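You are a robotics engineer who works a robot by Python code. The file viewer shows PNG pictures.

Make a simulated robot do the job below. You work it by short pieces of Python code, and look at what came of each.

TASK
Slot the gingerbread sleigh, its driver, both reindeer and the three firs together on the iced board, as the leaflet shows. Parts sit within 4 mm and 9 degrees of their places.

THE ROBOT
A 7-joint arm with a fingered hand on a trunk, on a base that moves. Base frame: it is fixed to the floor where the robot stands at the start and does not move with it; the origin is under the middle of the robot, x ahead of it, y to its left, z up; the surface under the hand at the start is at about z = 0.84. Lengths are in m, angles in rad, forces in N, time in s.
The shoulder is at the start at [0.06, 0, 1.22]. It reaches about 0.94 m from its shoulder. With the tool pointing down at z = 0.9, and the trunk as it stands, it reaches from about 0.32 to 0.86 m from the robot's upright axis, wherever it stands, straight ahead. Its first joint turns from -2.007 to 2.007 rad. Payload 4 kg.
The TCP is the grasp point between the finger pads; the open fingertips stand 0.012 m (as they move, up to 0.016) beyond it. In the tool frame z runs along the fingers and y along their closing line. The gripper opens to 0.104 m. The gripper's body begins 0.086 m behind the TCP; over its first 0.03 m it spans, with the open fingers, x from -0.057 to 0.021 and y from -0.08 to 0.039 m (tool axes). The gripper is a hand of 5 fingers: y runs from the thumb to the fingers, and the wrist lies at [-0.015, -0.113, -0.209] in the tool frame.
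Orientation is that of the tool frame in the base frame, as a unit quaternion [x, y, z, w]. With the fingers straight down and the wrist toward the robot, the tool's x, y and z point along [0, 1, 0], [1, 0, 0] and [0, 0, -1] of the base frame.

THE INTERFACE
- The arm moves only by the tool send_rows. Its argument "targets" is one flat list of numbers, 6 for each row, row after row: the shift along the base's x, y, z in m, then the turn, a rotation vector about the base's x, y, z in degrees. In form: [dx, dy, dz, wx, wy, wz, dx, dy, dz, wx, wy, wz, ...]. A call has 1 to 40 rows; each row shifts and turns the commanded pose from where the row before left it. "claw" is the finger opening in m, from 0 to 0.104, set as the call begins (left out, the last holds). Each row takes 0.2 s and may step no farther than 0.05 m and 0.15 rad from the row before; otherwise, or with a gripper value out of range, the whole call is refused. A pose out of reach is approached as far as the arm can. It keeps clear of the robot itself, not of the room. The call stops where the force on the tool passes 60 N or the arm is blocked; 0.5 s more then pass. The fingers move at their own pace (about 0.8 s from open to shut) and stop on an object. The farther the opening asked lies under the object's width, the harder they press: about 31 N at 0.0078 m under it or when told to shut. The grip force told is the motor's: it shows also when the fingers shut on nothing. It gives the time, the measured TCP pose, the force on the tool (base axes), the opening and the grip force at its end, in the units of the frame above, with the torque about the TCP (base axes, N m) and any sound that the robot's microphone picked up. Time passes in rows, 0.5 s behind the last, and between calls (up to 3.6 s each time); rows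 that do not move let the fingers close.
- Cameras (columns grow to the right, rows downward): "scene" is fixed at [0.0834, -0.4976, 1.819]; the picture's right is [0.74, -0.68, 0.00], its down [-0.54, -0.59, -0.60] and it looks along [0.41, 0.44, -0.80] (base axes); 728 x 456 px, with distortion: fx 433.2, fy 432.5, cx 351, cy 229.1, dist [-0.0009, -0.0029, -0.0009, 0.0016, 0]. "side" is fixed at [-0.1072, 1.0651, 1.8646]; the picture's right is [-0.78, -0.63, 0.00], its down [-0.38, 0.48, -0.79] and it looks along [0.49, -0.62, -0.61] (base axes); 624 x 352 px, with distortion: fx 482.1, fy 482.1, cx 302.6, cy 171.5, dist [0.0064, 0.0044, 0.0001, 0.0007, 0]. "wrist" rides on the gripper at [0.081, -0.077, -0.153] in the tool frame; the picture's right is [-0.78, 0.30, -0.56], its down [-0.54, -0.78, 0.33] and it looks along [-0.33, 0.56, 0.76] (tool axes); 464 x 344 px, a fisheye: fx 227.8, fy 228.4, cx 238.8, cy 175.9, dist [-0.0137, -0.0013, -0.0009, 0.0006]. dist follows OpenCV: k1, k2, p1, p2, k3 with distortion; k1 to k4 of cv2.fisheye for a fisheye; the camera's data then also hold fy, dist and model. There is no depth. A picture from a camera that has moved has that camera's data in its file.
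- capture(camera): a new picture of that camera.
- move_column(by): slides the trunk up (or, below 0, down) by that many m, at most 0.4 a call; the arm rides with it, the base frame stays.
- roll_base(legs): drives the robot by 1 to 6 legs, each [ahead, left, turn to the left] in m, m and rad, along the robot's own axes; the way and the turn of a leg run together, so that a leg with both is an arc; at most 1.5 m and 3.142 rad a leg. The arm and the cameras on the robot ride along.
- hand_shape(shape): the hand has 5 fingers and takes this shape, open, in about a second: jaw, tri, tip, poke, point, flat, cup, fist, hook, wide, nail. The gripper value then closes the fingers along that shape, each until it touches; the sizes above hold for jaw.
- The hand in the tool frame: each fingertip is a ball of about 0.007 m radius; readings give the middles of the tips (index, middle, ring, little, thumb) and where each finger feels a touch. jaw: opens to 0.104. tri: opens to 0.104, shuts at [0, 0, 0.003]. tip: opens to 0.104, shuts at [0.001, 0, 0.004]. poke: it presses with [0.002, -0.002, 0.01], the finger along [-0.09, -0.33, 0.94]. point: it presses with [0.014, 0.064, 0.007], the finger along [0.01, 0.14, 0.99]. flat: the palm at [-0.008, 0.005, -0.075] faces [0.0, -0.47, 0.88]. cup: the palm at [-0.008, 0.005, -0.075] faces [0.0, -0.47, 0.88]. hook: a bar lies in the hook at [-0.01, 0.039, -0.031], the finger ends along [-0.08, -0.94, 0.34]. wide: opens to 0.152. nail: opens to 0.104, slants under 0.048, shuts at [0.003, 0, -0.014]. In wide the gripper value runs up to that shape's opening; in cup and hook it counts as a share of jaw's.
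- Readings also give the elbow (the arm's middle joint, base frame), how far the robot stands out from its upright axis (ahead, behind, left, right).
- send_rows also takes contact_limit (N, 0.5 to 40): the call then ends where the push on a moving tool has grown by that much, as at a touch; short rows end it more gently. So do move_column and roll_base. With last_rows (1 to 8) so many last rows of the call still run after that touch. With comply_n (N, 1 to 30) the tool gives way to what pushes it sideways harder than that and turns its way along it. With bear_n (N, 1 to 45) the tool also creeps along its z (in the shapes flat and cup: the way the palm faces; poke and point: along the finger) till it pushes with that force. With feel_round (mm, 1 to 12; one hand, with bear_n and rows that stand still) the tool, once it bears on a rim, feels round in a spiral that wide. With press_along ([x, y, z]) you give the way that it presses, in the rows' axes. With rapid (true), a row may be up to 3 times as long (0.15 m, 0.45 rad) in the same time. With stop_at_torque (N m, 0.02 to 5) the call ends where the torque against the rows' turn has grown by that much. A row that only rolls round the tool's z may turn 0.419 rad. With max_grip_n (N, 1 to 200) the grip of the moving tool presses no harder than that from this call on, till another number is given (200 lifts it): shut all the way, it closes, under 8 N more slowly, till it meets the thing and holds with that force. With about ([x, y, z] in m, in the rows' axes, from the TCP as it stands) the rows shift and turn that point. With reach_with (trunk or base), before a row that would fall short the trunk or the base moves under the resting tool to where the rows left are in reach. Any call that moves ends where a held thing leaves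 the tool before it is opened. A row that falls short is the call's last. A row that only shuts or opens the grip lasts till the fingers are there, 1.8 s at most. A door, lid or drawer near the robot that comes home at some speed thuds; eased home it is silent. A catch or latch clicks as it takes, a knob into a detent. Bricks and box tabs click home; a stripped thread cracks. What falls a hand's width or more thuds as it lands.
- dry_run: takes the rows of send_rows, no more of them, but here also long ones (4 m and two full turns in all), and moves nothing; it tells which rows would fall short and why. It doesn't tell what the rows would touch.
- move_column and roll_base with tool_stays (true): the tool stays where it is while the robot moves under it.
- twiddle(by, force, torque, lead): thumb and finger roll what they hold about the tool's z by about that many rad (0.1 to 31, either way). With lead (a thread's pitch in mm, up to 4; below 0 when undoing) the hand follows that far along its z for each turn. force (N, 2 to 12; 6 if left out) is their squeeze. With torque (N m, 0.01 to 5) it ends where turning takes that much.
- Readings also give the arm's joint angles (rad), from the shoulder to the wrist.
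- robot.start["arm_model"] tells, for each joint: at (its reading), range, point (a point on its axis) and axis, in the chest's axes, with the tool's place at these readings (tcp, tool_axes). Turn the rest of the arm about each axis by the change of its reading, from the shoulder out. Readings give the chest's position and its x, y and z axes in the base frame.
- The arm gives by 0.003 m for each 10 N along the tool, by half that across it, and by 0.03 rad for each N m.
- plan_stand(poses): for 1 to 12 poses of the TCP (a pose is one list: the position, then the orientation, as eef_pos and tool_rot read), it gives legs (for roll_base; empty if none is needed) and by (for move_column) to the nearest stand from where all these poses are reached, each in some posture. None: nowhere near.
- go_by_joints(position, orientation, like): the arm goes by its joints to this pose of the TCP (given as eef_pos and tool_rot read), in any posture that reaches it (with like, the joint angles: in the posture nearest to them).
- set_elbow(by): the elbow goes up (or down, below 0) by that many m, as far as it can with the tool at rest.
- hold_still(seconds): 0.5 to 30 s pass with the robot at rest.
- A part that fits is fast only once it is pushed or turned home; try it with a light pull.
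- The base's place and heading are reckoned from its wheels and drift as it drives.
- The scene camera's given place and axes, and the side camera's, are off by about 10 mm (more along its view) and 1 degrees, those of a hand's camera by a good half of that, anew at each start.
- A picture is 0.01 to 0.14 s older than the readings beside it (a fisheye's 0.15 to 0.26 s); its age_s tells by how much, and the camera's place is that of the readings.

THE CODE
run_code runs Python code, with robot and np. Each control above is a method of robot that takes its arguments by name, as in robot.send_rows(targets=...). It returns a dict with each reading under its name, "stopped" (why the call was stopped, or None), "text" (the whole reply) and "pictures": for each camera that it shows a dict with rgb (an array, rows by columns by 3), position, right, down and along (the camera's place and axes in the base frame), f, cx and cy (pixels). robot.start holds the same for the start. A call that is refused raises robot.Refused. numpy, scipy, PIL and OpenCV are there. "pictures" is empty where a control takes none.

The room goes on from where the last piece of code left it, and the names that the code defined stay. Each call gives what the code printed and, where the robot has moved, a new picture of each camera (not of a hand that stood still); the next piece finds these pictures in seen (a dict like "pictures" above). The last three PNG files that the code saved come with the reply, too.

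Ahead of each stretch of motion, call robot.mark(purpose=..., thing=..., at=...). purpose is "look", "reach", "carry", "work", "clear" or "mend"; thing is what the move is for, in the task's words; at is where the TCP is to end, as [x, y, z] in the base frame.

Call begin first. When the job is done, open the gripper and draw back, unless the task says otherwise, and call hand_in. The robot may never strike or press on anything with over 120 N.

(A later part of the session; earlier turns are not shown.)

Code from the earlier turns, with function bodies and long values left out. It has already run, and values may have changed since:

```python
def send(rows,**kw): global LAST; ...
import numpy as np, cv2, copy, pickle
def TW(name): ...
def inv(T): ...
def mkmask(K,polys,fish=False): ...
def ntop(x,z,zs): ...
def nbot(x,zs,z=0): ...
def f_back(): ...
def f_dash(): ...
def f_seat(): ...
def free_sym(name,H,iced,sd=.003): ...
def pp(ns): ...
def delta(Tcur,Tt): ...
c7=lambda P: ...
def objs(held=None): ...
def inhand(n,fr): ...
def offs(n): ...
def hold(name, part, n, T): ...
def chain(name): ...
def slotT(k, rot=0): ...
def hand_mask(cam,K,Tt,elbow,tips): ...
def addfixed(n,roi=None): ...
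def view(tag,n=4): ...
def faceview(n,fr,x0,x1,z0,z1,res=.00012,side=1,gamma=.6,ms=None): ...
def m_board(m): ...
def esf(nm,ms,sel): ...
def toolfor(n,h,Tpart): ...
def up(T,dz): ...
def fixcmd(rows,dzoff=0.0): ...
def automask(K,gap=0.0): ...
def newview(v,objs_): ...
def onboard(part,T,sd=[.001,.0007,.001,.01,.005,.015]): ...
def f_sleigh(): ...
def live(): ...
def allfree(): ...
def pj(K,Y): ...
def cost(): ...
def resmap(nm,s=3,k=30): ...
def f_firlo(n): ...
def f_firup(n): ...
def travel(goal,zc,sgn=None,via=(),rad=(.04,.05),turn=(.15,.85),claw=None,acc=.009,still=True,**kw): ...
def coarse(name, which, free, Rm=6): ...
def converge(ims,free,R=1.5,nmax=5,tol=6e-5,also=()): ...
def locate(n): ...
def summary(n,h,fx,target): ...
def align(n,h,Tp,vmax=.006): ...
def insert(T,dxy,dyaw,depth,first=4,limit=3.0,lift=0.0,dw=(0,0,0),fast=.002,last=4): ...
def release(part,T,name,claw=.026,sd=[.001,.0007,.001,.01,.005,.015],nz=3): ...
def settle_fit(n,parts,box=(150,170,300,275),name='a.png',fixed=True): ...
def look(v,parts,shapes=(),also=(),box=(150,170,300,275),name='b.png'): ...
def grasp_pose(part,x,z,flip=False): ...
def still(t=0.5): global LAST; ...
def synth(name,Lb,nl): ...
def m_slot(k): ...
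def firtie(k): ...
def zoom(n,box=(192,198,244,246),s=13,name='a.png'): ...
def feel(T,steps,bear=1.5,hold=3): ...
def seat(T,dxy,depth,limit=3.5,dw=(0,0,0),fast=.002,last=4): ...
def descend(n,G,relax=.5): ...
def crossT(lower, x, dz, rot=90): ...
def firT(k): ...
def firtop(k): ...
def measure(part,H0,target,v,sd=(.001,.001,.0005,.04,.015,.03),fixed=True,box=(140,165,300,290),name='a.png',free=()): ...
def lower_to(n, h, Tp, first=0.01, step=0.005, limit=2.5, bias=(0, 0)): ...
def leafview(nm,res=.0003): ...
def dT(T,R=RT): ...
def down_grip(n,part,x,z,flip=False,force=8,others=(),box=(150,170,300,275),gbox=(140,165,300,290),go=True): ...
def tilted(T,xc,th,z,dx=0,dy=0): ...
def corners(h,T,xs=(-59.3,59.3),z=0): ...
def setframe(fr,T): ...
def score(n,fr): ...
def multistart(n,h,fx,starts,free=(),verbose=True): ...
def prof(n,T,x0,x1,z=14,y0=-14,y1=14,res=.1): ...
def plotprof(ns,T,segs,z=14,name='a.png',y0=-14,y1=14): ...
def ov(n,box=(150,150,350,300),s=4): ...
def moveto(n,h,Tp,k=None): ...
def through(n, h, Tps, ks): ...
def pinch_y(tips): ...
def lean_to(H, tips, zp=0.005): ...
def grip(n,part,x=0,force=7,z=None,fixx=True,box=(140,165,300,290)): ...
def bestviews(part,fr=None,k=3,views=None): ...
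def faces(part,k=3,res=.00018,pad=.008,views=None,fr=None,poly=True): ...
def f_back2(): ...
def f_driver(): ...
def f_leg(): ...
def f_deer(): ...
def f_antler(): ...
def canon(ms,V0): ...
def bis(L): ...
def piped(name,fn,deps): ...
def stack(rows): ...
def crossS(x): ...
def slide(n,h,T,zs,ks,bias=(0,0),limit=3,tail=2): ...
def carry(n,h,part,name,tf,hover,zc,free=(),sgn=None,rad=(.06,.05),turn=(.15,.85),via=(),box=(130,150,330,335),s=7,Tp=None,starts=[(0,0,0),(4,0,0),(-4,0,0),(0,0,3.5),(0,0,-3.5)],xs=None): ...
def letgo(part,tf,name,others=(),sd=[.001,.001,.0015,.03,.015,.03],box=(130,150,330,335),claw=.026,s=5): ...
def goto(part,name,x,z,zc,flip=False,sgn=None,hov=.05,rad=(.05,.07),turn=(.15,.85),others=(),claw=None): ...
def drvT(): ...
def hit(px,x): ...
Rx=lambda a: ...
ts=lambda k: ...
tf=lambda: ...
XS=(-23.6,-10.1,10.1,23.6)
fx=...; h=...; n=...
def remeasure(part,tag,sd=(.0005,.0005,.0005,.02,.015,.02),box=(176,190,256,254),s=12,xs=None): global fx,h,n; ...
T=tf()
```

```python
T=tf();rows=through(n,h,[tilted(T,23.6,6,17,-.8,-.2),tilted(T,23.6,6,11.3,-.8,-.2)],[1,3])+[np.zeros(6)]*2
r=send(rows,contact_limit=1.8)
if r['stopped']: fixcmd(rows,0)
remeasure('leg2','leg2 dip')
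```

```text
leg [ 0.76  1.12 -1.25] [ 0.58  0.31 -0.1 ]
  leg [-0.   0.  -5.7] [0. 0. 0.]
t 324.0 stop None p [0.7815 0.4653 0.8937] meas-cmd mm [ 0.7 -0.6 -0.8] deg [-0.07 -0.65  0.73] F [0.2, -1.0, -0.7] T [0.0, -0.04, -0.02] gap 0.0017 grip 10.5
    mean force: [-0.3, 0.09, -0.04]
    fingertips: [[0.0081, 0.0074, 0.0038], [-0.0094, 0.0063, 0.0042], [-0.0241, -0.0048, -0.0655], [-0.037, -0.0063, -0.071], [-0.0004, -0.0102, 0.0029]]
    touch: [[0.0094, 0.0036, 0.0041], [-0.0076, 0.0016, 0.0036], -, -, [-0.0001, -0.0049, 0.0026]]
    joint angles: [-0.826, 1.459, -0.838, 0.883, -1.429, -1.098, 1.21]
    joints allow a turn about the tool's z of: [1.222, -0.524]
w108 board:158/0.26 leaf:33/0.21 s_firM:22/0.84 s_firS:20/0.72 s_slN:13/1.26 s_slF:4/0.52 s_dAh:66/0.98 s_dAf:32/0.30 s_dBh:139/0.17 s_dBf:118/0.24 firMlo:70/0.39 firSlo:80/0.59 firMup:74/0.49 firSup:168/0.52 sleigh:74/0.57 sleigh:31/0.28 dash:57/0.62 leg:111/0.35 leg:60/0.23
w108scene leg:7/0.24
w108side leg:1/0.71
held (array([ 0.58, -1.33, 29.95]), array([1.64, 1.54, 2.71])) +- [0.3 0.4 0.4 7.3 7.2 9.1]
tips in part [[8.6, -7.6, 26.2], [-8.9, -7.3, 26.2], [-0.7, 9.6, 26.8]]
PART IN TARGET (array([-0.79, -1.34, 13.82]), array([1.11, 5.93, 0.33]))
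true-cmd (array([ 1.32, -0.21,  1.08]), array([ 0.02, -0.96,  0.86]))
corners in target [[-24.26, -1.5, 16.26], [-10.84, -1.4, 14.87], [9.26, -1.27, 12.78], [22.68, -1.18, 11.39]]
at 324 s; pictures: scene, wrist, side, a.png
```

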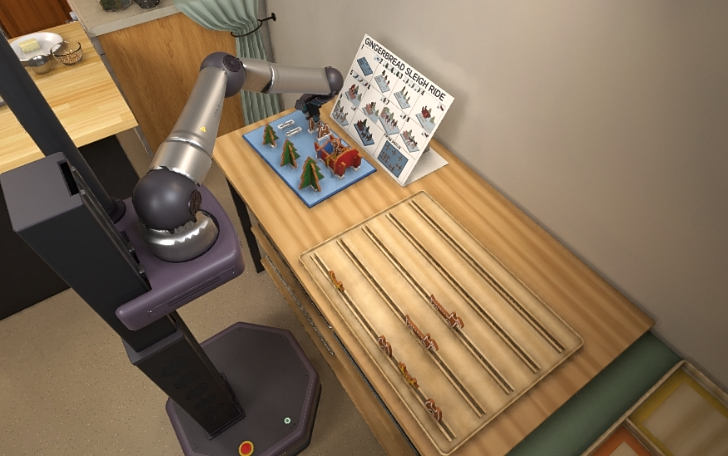

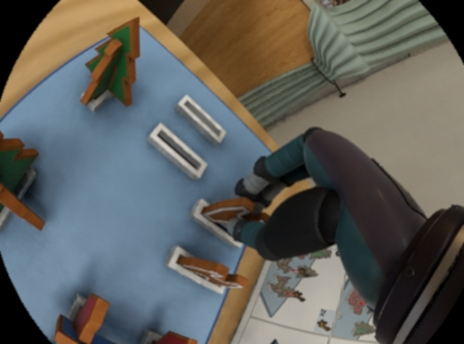

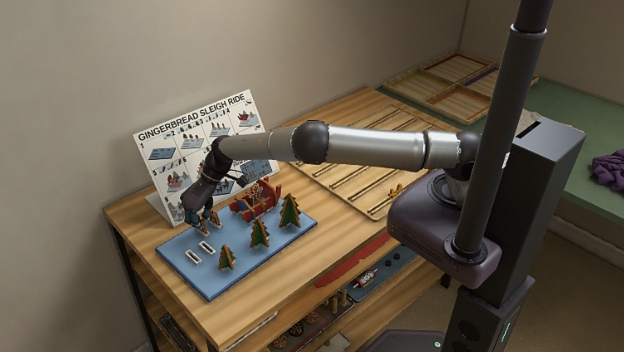

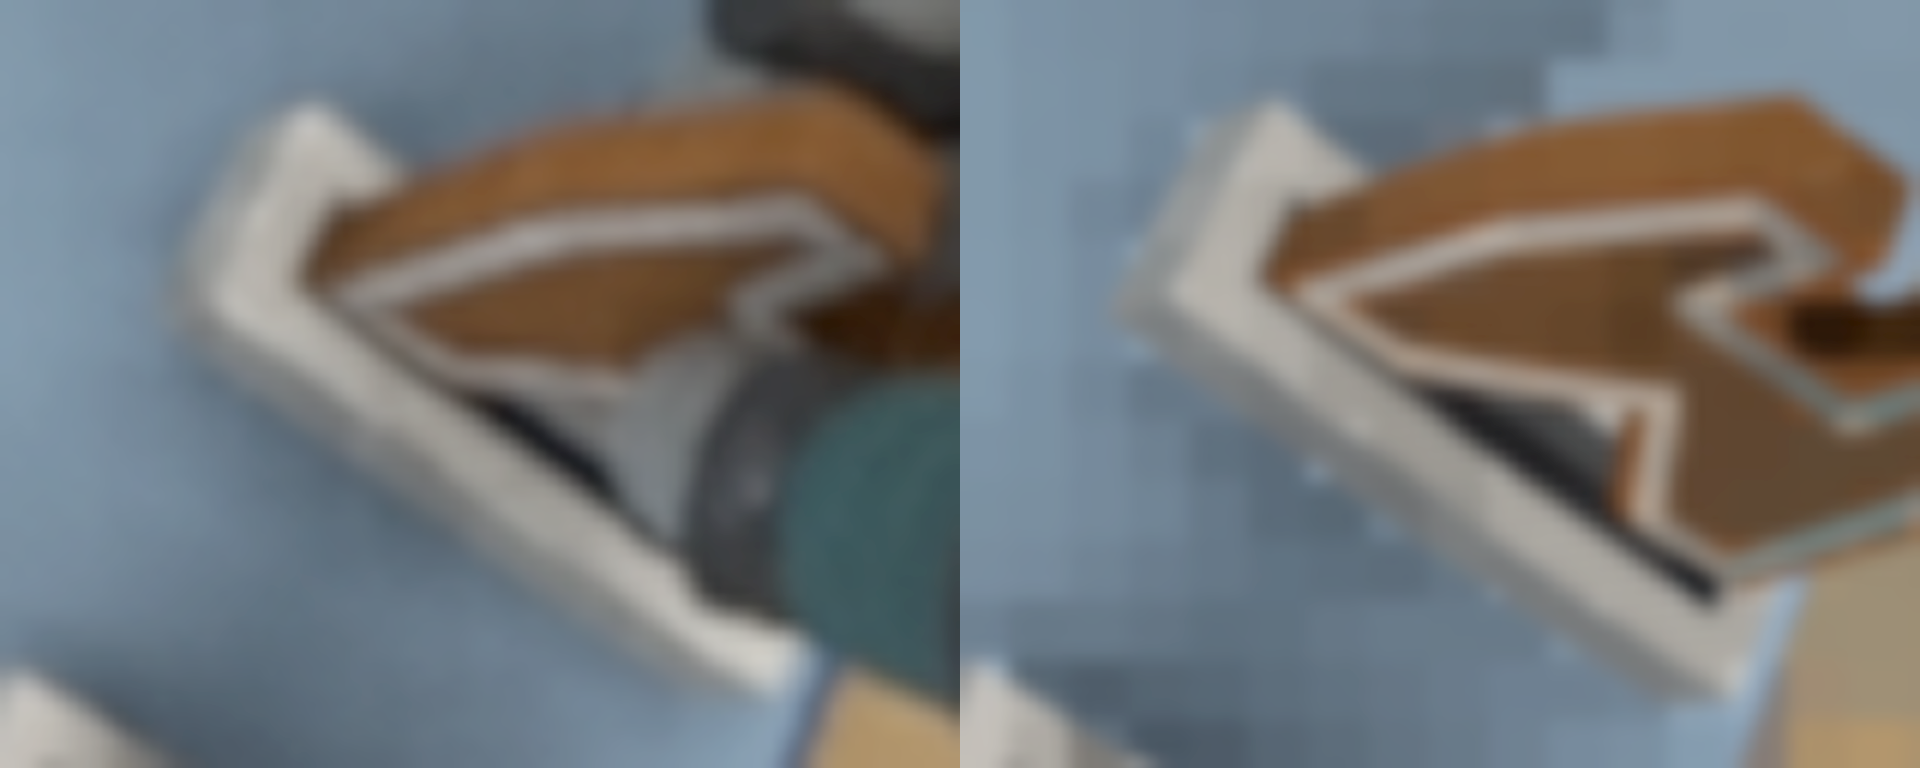

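```python
T=tf()
rows=through(n,h,[tilted(T,23.6,6,11.4,-.3,-.45)@Rx(.4),tilted(T,23.6,3,9.5,-.1,-.35),tilted(T,23.6,0,3,0,-.3)],[1,3,3])+[np.zeros(6)]*2
r=send(rows,contact_limit=2.5)
if r['stopped']: fixcmd(rows,0)
remeasure('leg2','leg2 in',sd=(.0007,.0007,.0007,.03,.03,.03))
```

```text
leg [-0.76 -1.18  0.05] [ 0.72 -0.14 -0.32]
  leg [ 1.43 -0.44 -2.99] [0.67 2.95 0.03]
  leg [ 1.49 -0.18 -7.68] [0.27 2.99 0.  ]
t 326.2 stop stopped in row 9: the force on the tool changed by as much as was asked; the commanded pose now lies on the row's line, as far along as the tool got p [0.7829 0.4637 0.8858] meas-cmd mm [ 2.1 -2.2 -8.7] deg [2.04 4.35 0.15] F [1.3, -1.2, 1.9] T [0.0, 0.02, -0.01] gap 0.0017 grip 9.7
    mean force: [-0.54, -0.14, 3.65]
    fingertips: [[0.008, 0.0069, 0.0039], [-0.0087, 0.0061, 0.0049], [-0.0241, -0.0048, -0.0655], [-0.037, -0.0063, -0.071], [-0.0004, -0.0102, 0.0029]]
    touch: [[0.0095, 0.003, 0.0041], [-0.0086, 0.0013, 0.0043], -, -, [-0.0001, -0.0055, 0.0035]]
    joint angles: [-0.752, 1.513, -0.824, 0.756, -1.449, -1.162, 1.311]
    joints allow a turn about the tool's z of: [1.222, -0.349]
    stopped in row 9: the force on the tool changed by as much as was asked; the commanded pose now lies on the row's line, as far along as the tool got
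w109 board:163/0.39 leaf:32/0.24 s_firM:25/1.01 s_firS:18/0.35 s_slN:13/1.30 s_slF:2/0.55 s_dAh:71/0.81 s_dAf:25/0.25 s_dBh:139/0.14 s_dBf:117/0.21 firMlo:75/0.47 firSlo:80/0.65 firMup:56/0.49 firSup:162/0.53 sleigh:85/0.54 sleigh:19/0.52 dash:48/0.69 leg:142/0.31 leg:50/0.18
w109scene leg:3/0.14
w109side leg:2/0.83
held (array([ 0.71, -1.33, 29.64]), array([1.67, 2.09, 2.79])) +- [ 0.4  0.5  0.6  9.7  9.7 10.9]
tips in part [[8.6, -7.1, 25.7], [-8.1, -7.1, 25.3], [-0.6, 9.6, 26.5]]
PART IN TARGET (array([ 0.02, -1.06,  4.87]), array([-0.31, -0.  , -0.23]))
true-cmd (array([1.22, 0.4 , 0.72]), array([ 0.39, -1.57,  0.67]))
corners in target [[-23.58, -0.97, 4.87], [-10.08, -1.02, 4.87], [10.12, -1.1, 4.87], [23.62, -1.16, 4.87]]
at 326 s; pictures: scene, wrist, side, a.png
```

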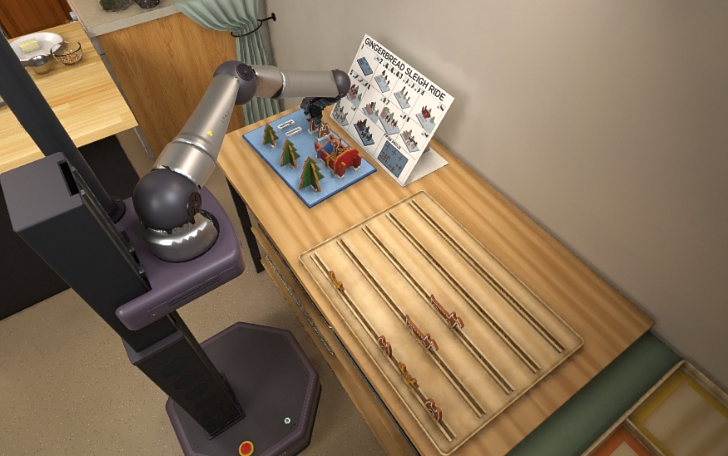

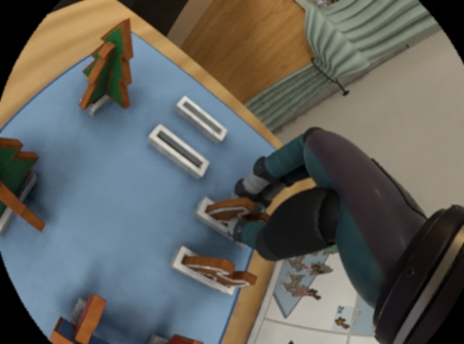

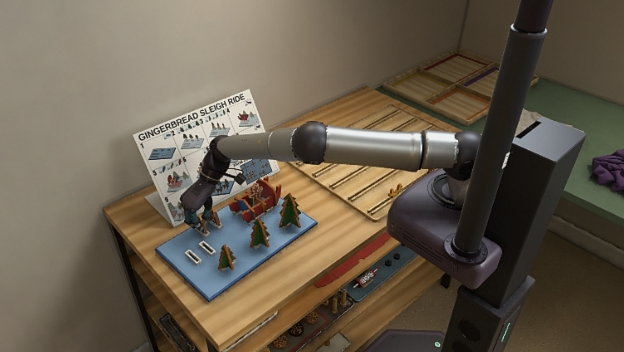

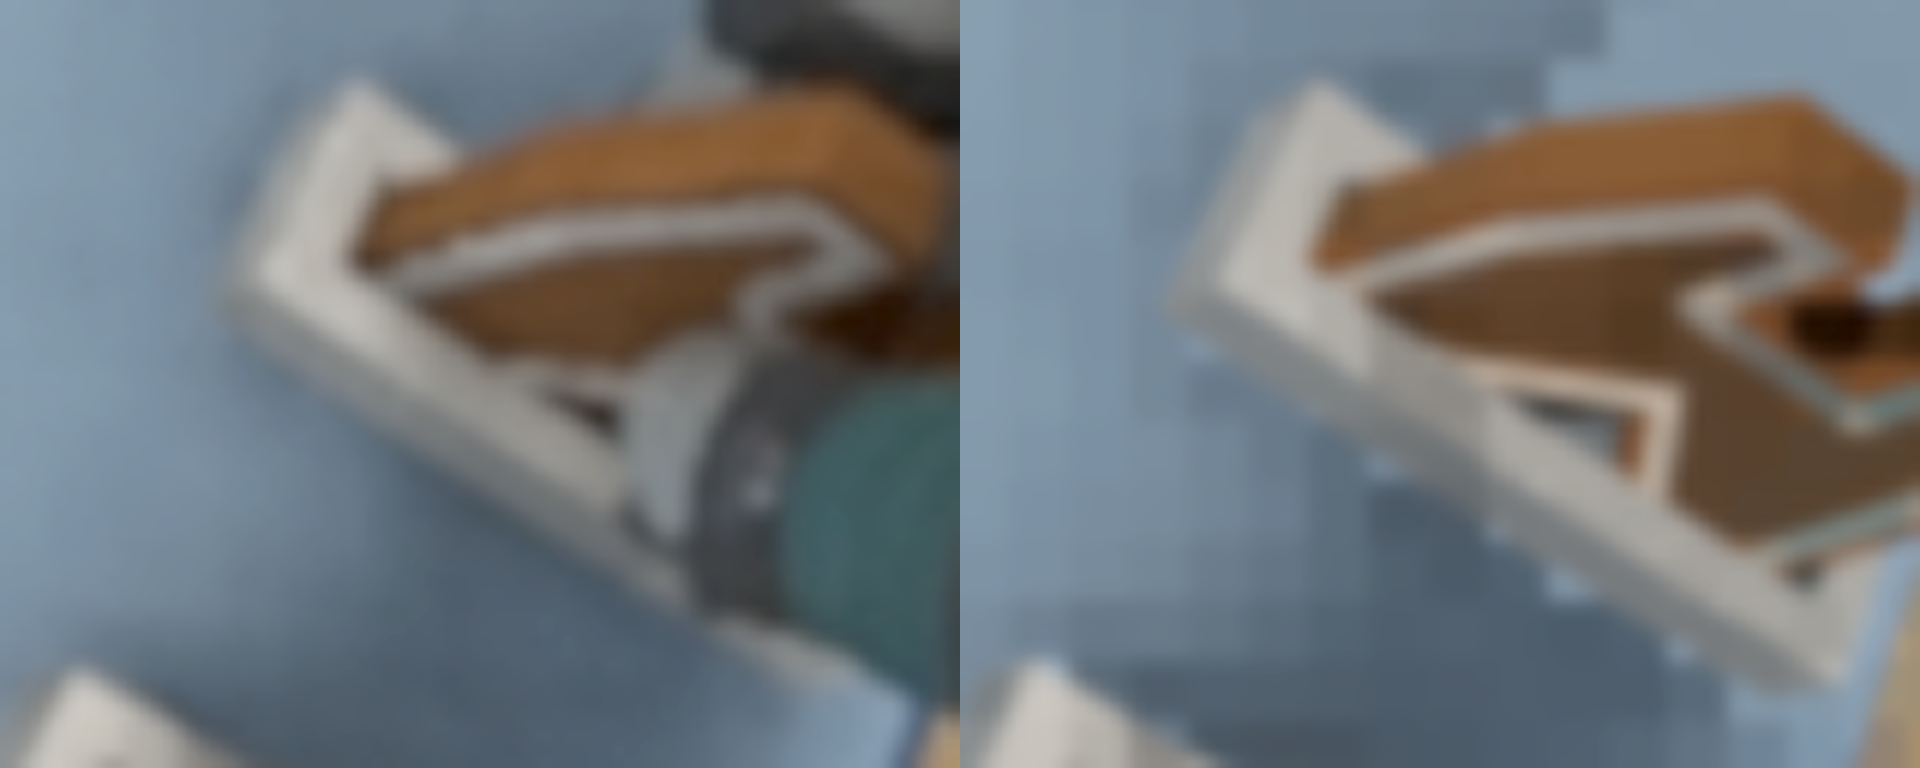

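```python
n,p,w=letgo('leg2',ts('dAf'),'second reindeer legs',claw=.018,box=(150,160,290,300),s=8,others=['leg1']);print(dT(inv(ts('dAh')())@TW('Bleg1'),np.eye(3)))
```

```text
t 327.8 stop None p [0.7834 0.4639 0.8857] meas-cmd mm [ 0.5 -0.2 -0.1] deg [ 0.3  -1.58  0.55] F [0.2, -0.7, -0.4] T [-0.01, 0.05, 0.01] gap 0.0184 grip 0.0
    mean force: [0.26, -0.11, 0.43]
    fingertips: [[0.0089, 0.0167, 0.0041], [-0.009, 0.0167, 0.0036], [-0.025, -0.0071, -0.0567], [-0.036, -0.0089, -0.063], [-0.0001, -0.0169, 0.0036]]
    joint angles: [-0.75, 1.515, -0.824, 0.752, -1.45, -1.162, 1.312]
    joints allow a turn about the tool's z of: [1.222, -0.349]
RELEASED leg2 [ 0.07 -0.4   0.91] [-0.52  0.19 -0.36] score 94.6
(array([-0.86,  0.07,  0.97]), array([-0.23,  0.6 , -0.02]))
at 328 s; pictures: scene, wrist, side, a.png
```

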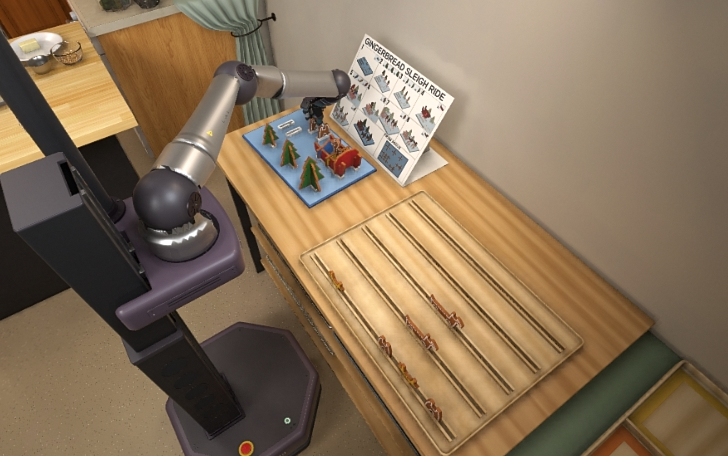

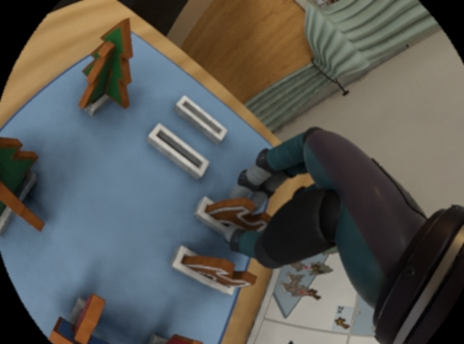

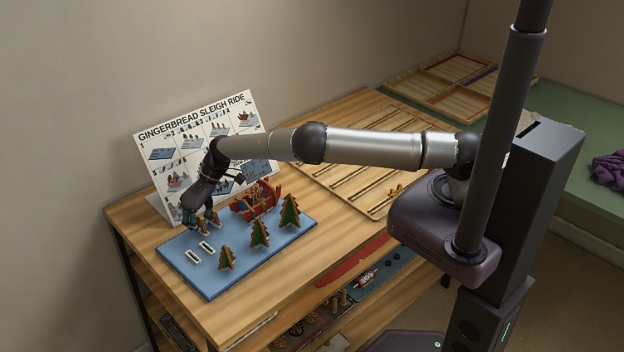

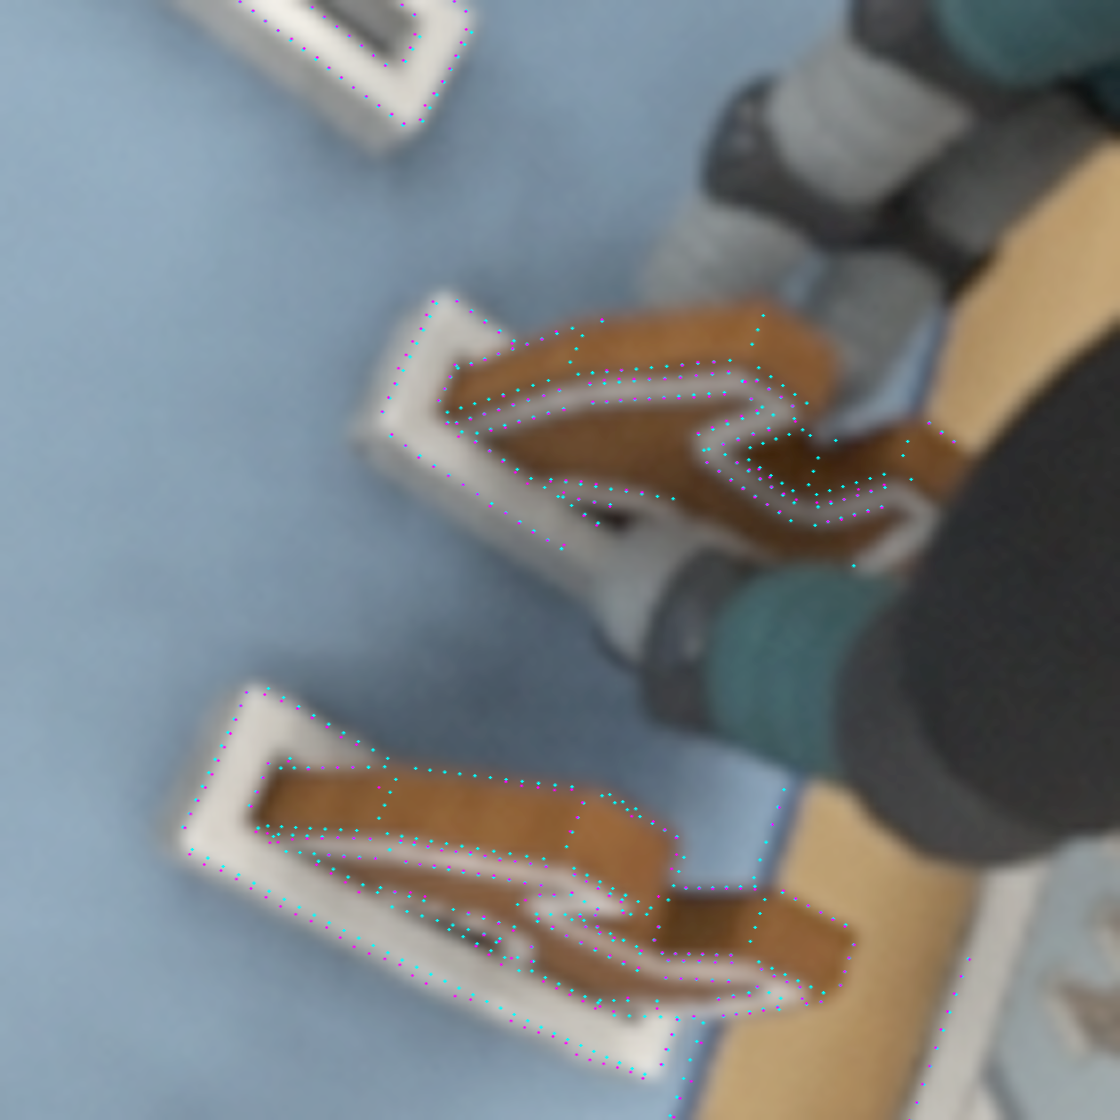

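```python
n=goto('leg3','third reindeer legs',0,.027,1.025,sgn=-1,rad=(.07,.07),others=('deerB','deerA','ant2'),claw=.023)
```

```text
rows 28
t 334.8 stop None p [ 0.3969 -0.2452  0.9284] meas-cmd mm [-1.1 -0.3 -0.8] deg [-1.23 -0.15  0.65] F [-0.1, -0.1, -0.1] T [-0.02, 0.0, -0.01] gap 0.0222 grip 0.1
    mean force: [0.1, 0.05, 0.06]
    fingertips: [[0.0094, 0.0187, 0.0038], [-0.0082, 0.0196, 0.004], [-0.025, -0.0071, -0.0567], [-0.0361, -0.0091, -0.0624], [0.0002, -0.0188, 0.0027]]
    joint angles: [0.351, 1.232, -1.037, 1.946, -1.178, -1.382, 0.759]
    joints allow a turn about the tool's z of: [4.712, -5.061]
w111 tray:1664/0.20 deer:131/0.28 deer:96/0.24 antler:133/0.26 leg:109/0.26 antler:2/0.47 leg:59/0.42
true-cmd (array([-1.82, -0.03, -0.34]), array([-1.31, -0.25,  0.57]))
Tleg3 [-4.5 -0.2  0.  -0.6  0.  -2.7] +- [0.2 0.1 0.  3.1 0.  3. ]
TdeerB [-3.6 -0.   0.   0.3  0.   2.1] +- [0.1 0.2 0.  4.2 0.  2.3]
TdeerA [-4.   0.   0.  -1.3  0.   4.4] +- [0.1 0.2 0.  4.3 0.  2.9]
Tant2 [-0.1  0.2  0.  -1.1  0.  -0.3] +- [2.2 0.4 0.  4.9 0.  4. ]
at 335 s; pictures: scene, wrist, side, b.png
```

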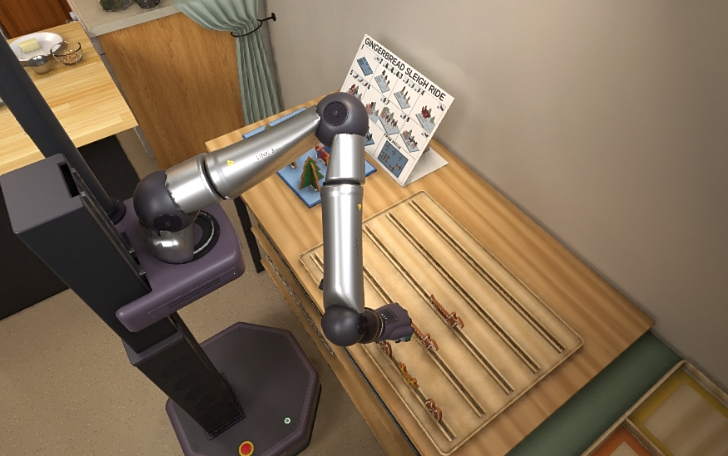

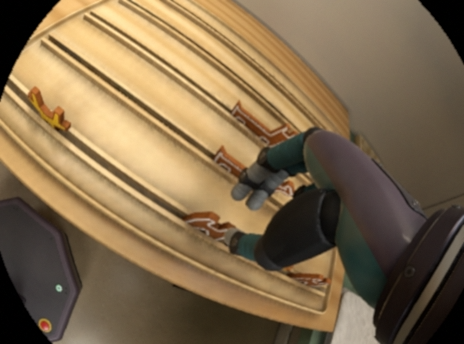

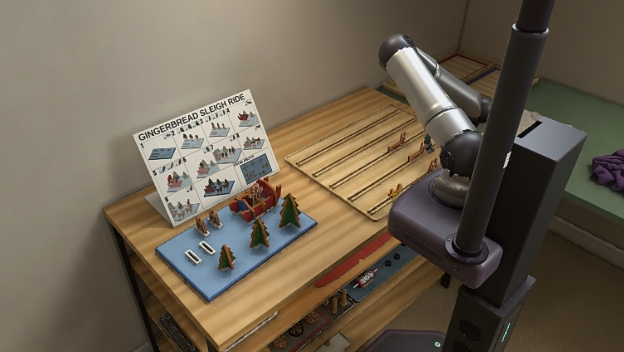

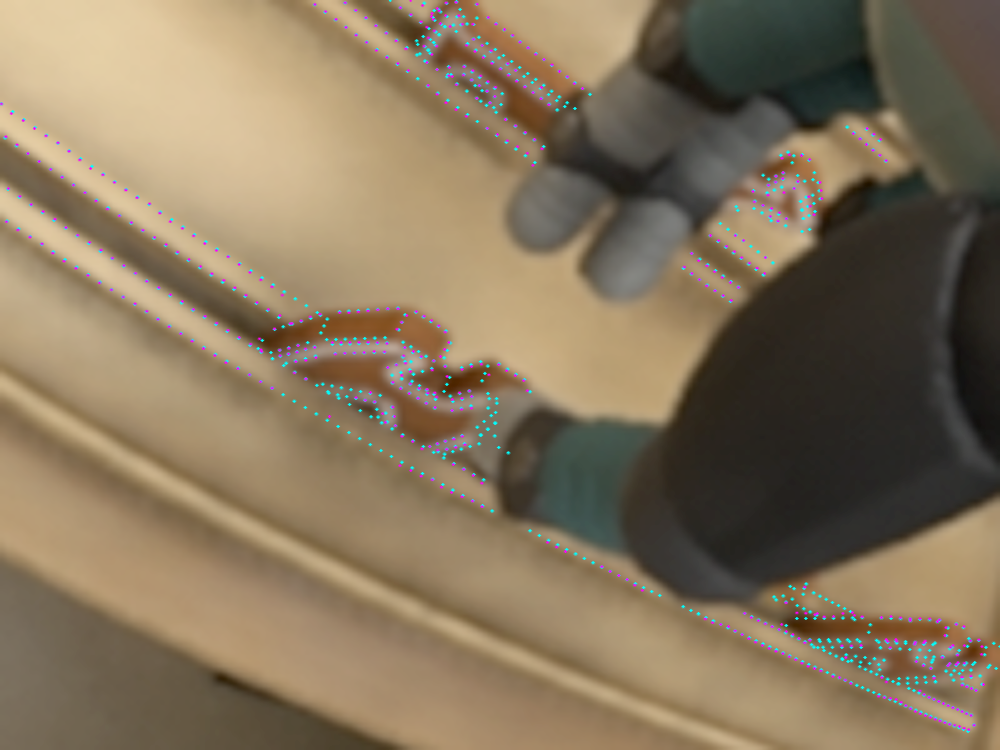

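```python
n,h,fx=down_grip(n,'leg3',0,.027,force=10)
```

```text
down [  0.5   0.4 -50.2] [ 1.31  0.25 -0.69]
t 336.2 stop None p [ 0.3988 -0.2435  0.8818] meas-cmd mm [0.3 1.  2.7] deg [-1.47 -0.24  0.76] F [0.2, 0.3, 0.0] T [0.0, -0.01, -0.01] gap 0.0222 grip 0.1
    mean force: [0.06, -0.21, -0.09]
    fingertips: [[0.0094, 0.0187, 0.0038], [-0.0082, 0.0196, 0.004], [-0.025, -0.0071, -0.0567], [-0.0361, -0.0091, -0.0624], [0.0002, -0.0188, 0.0027]]
    joint angles: [0.387, 1.333, -0.955, 1.895, -1.089, -1.356, 0.73]
    joints allow a turn about the tool's z of: [4.538, -5.061]
w112 tray:1482/0.23 deer:179/0.30 deer:73/0.36 antler:155/0.34 leg:113/0.24 antler:45/0.29 leg:24/0.32
true-cmd (array([0.12, 0.93, 1.61]), array([-1.61, -0.37,  0.66]))
Tleg3 [-4.6 -0.3  0.  -4.2  0.  -1.3] +- [0.1 0.1 0.  3.  0.  2.8]
grip point in tool [-1.6 -1.6  5.6] [-0.19  0.3   0.01]
shift [-1.8 -1.4 -2. ]
t 338.0 stop None p [ 0.3966 -0.2454  0.8787] meas-cmd mm [-0.1  0.5  1.6] deg [-1.47 -0.24  0.76] F [-0.1, -0.3, -0.2] T [-0.01, -0.01, 0.01] gap 0.003 grip 9.7
    mean force: [0.67, -0.16, 0.23]
    fingertips: [[0.0078, 0.0069, 0.0038], [-0.0081, 0.0079, 0.0036], [-0.0241, -0.0066, -0.0611], [-0.0359, -0.0072, -0.0676], [-0.0002, -0.011, 0.0034]]
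    touch: [[0.0079, 0.0023, 0.0039], [-0.0077, 0.0021, 0.0031], -, -, [0.0008, -0.0052, 0.0026]]
    joint angles: [0.393, 1.34, -0.953, 1.89, -1.087, -1.356, 0.728]
    joints allow a turn about the tool's z of: [4.538, -4.363]
w113 tray:1439/0.22 deer:182/0.27 deer:82/0.23 antler:145/0.36 antler:56/0.24 leg:26/0.32 leg:46/0.26
held (array([-0.67, -0.5 , 30.59]), array([-0.41,  0.55, -0.35])) +- [0.5 0.5 0.5 9.5 8.5 8.9]
tips in part [[8.7, -7.6, 26.7], [-7.2, -8.5, 27.0], [0.8, 10.3, 27.3]]
true-cmd (array([0.92, 0.85, 0.81]), array([-1.65, -0.36,  0.64]))
at 338 s; pictures: scene, wrist, side, a.png
```

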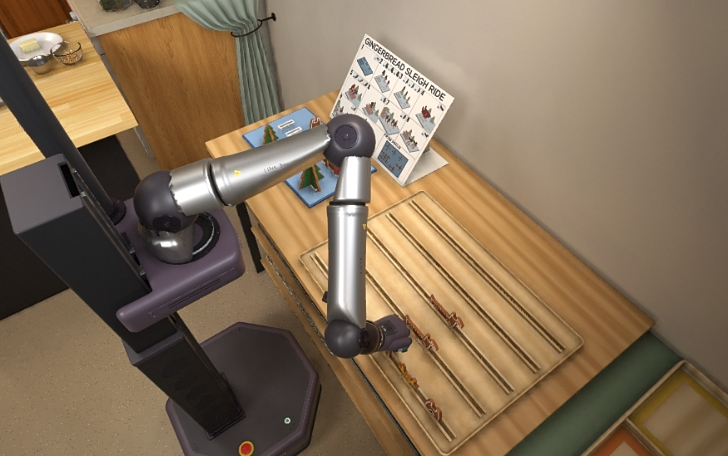

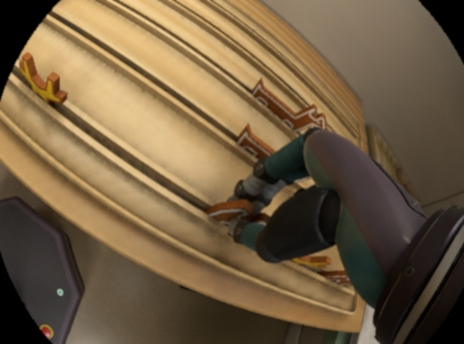

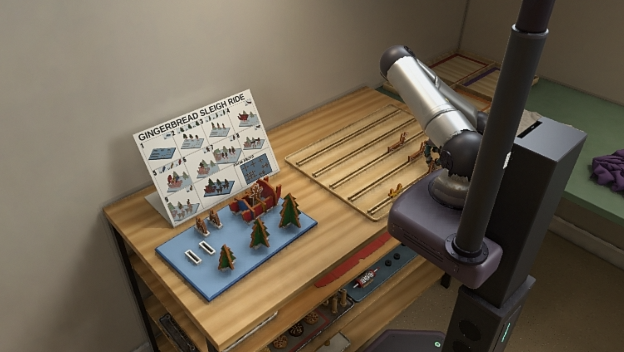

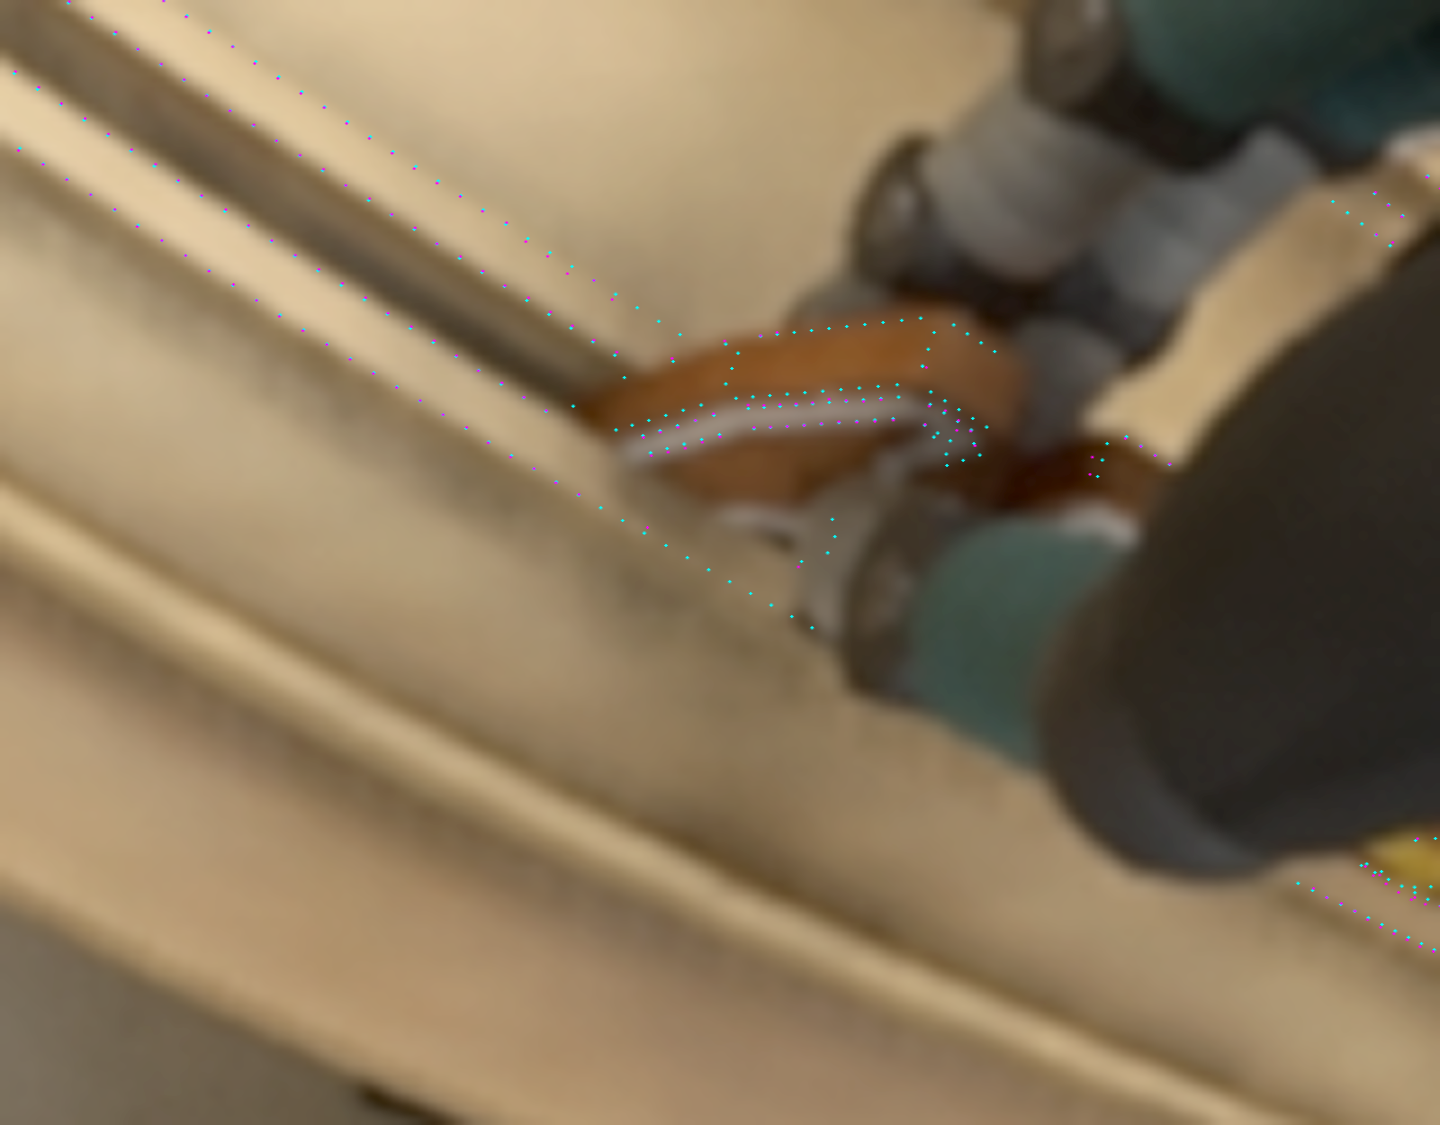

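```python
tf=lambda:slotT('dBh')
n,h,fx=carry(n,h,'leg3','third reindeer legs',tf,0,1.037,sgn=+1,rad=(.07,.06),Tp=tilted(tf(),23.6,6,24,1,-1),xs=XS,box=(150,160,290,290),s=9)
```

```text
[0.7125 0.5033 0.9088] [-6.8 -5.4 93.8]
rows 30
t 345.5 stop None p [0.714  0.5051 0.9085] meas-cmd mm [ 0.2  1.1 -0.8] deg [ 0.42 -1.43  0.78] F [0.0, -0.4, -0.4] T [-0.01, 0.04, -0.01] gap 0.003 grip 9.9
    mean force: [-0.09, -0.12, -0.35]
    fingertips: [[0.0095, 0.0058, 0.0035], [-0.0085, 0.007, 0.0038], [-0.0248, -0.0045, -0.065], [-0.0369, -0.0063, -0.0705], [0.0, -0.0111, 0.0028]]
    touch: [[0.009, 0.0017, 0.0036], [-0.0091, 0.002, 0.0039], -, -, [-0.0001, -0.0056, 0.0032]]
    joint angles: [-1.051, 1.342, -0.848, 1.194, -1.335, -1.019, 1.145]
    joints allow a turn about the tool's z of: [2.967, -1.047]
(0, 0, 0) 54.0 (array([-0.17, -1.75, 31.18]), array([ 3.35,  3.34, -3.05]))
(4, 0, 0) 54.7 (array([-0.17, -1.77, 31.24]), array([ 3.4 ,  3.31, -3.04]))
(-4, 0, 0) 52.1 (array([-0.2 , -1.56, 30.85]), array([ 2.86,  2.65, -3.49]))
(0, 0, 3.5) 54.4 (array([-0.24, -1.67, 31.16]), array([ 3.25,  3.22, -3.07]))
(0, 0, -3.5) 55.6 (array([-0.18, -1.79, 30.85]), array([ 3.19,  3.24, -2.89]))
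w114 board:182/0.23 leaf:43/0.29 s_firM:26/0.85 s_firS:22/0.38 s_dAh:45/0.58 s_dAf:42/0.56 s_dBh:68/0.22 s_dBf:52/0.30 firMlo:94/0.44 firSlo:98/0.38 firMup:156/0.51 firSup:244/0.67 leg:77/0.28 leg:88/0.39 leg:63/0.21
w114scene leg:5/0.19
w114side leg:4/0.29
held (array([ 0.04, -1.91, 30.32]), array([ 3.08,  3.04, -3.37])) +- [ 0.3  0.5  0.7  7.3  7.1 13.8]
tips in part [[10.4, -6.9, 26.7], [-7.6, -7.0, 27.4], [2.0, 10.6, 26.9]]
PART IN TARGET (array([-1.04, -2.26, 28.3 ]), array([3.12, 5.02, 3.51]))
true-cmd (array([1.01, 1.42, 1.06]), array([ 0.41, -1.54,  0.76]))
corners in target [[-24.51, -3.76, 30.32], [-11.08, -2.9, 29.17], [9.0, -1.62, 27.44], [22.43, -0.76, 26.28]]
at 346 s; pictures: scene, wrist, side, a.png
```

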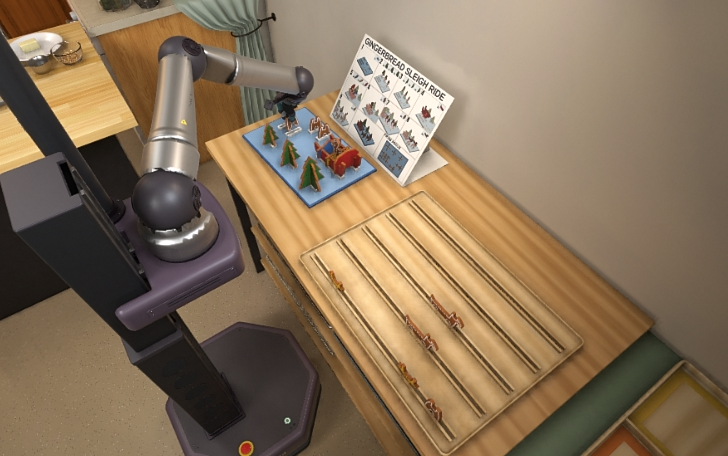

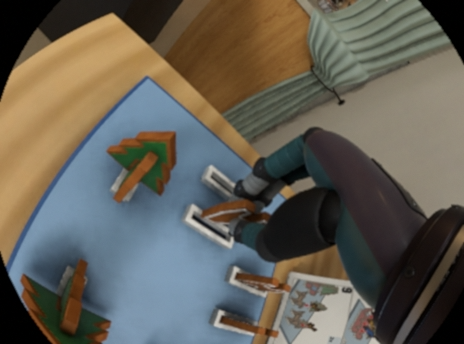

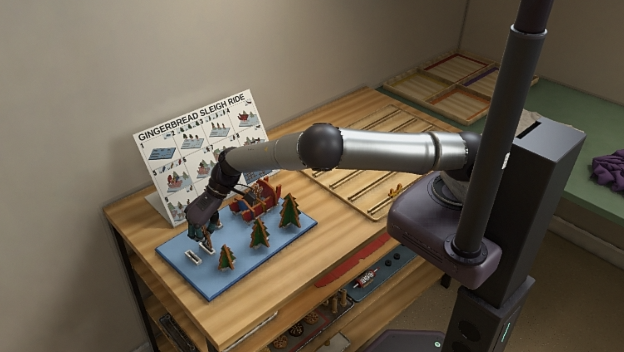

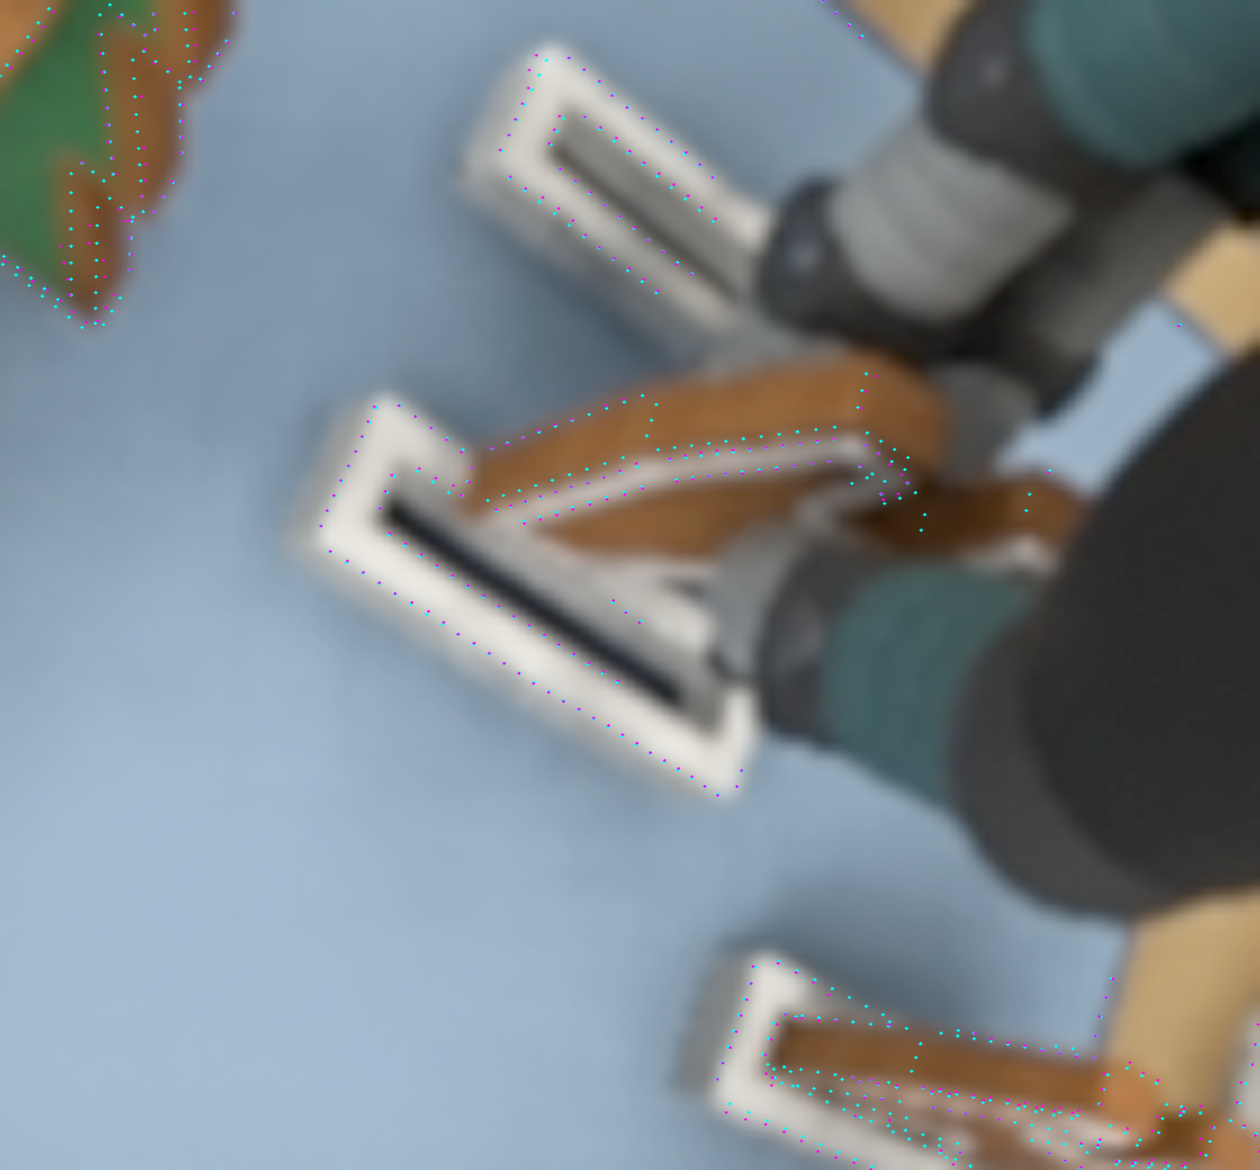

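```python
T=tf();lower_to(n,h,tilted(T,23.6,6,17.5,-1,-.2),first=.006)
remeasure('leg3','leg3 low')
```

```text
move [-0.94 -3.45 -8.35] [ 3.2  -1.27 -3.34]
t 347.0 stop None p [0.7132 0.5017 0.9014] meas-cmd mm [0.3 1.2 0.4] deg [ 0.2  -1.16  0.58] F [-0.4, 0.3, -1.2] T [0.01, -0.02, -0.01] gap 0.0024 grip 9.8
    mean force: [0.08, 0.14, 0.12]
    fingertips: [[0.0082, 0.0072, 0.0042], [-0.0085, 0.007, 0.0038], [-0.0248, -0.0045, -0.065], [-0.0369, -0.0063, -0.0705], [0.0, -0.0098, 0.0033]]
    touch: [[0.0081, 0.0013, 0.0039], [-0.0089, 0.002, 0.0036], -, -, [-0.0002, -0.0049, 0.0036]]
    joint angles: [-1.049, 1.333, -0.812, 1.262, -1.237, -0.979, 1.07]
    joints allow a turn about the tool's z of: [3.142, -1.222]
w115 board:188/0.28 leaf:41/0.30 s_firM:14/1.48 s_firS:26/0.55 s_dAh:44/0.52 s_dAf:47/0.40 s_dBh:46/0.21 s_dBf:55/0.23 firMlo:85/0.52 firSlo:106/0.37 firMup:125/0.53 firSup:248/0.57 leg:80/0.26 leg:107/0.55 leg:59/0.22
w115scene leg:4/0.51
w115side leg:2/0.17
held (array([-0.04, -2.  , 30.64]), array([ 3.29,  1.57, -1.42])) +- [ 0.3  0.3  0.4  6.1  6.7 10.9]
tips in part [[8.8, -7.9, 26.7], [-7.9, -7.2, 27.5], [1.0, 9.3, 26.8]]
PART IN TARGET (array([-1.12,  1.23, 20.76]), array([ 0.49,  7.28, -2.13]))
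true-cmd (array([1.11, 0.27, 2.17]), array([-0.07, -1.43,  0.53]))
corners in target [[-24.52, 2.1, 23.75], [-11.13, 1.6, 22.04], [8.89, 0.87, 19.48], [22.27, 0.37, 17.76]]
at 347 s; pictures: scene, wrist, side, a.png
```

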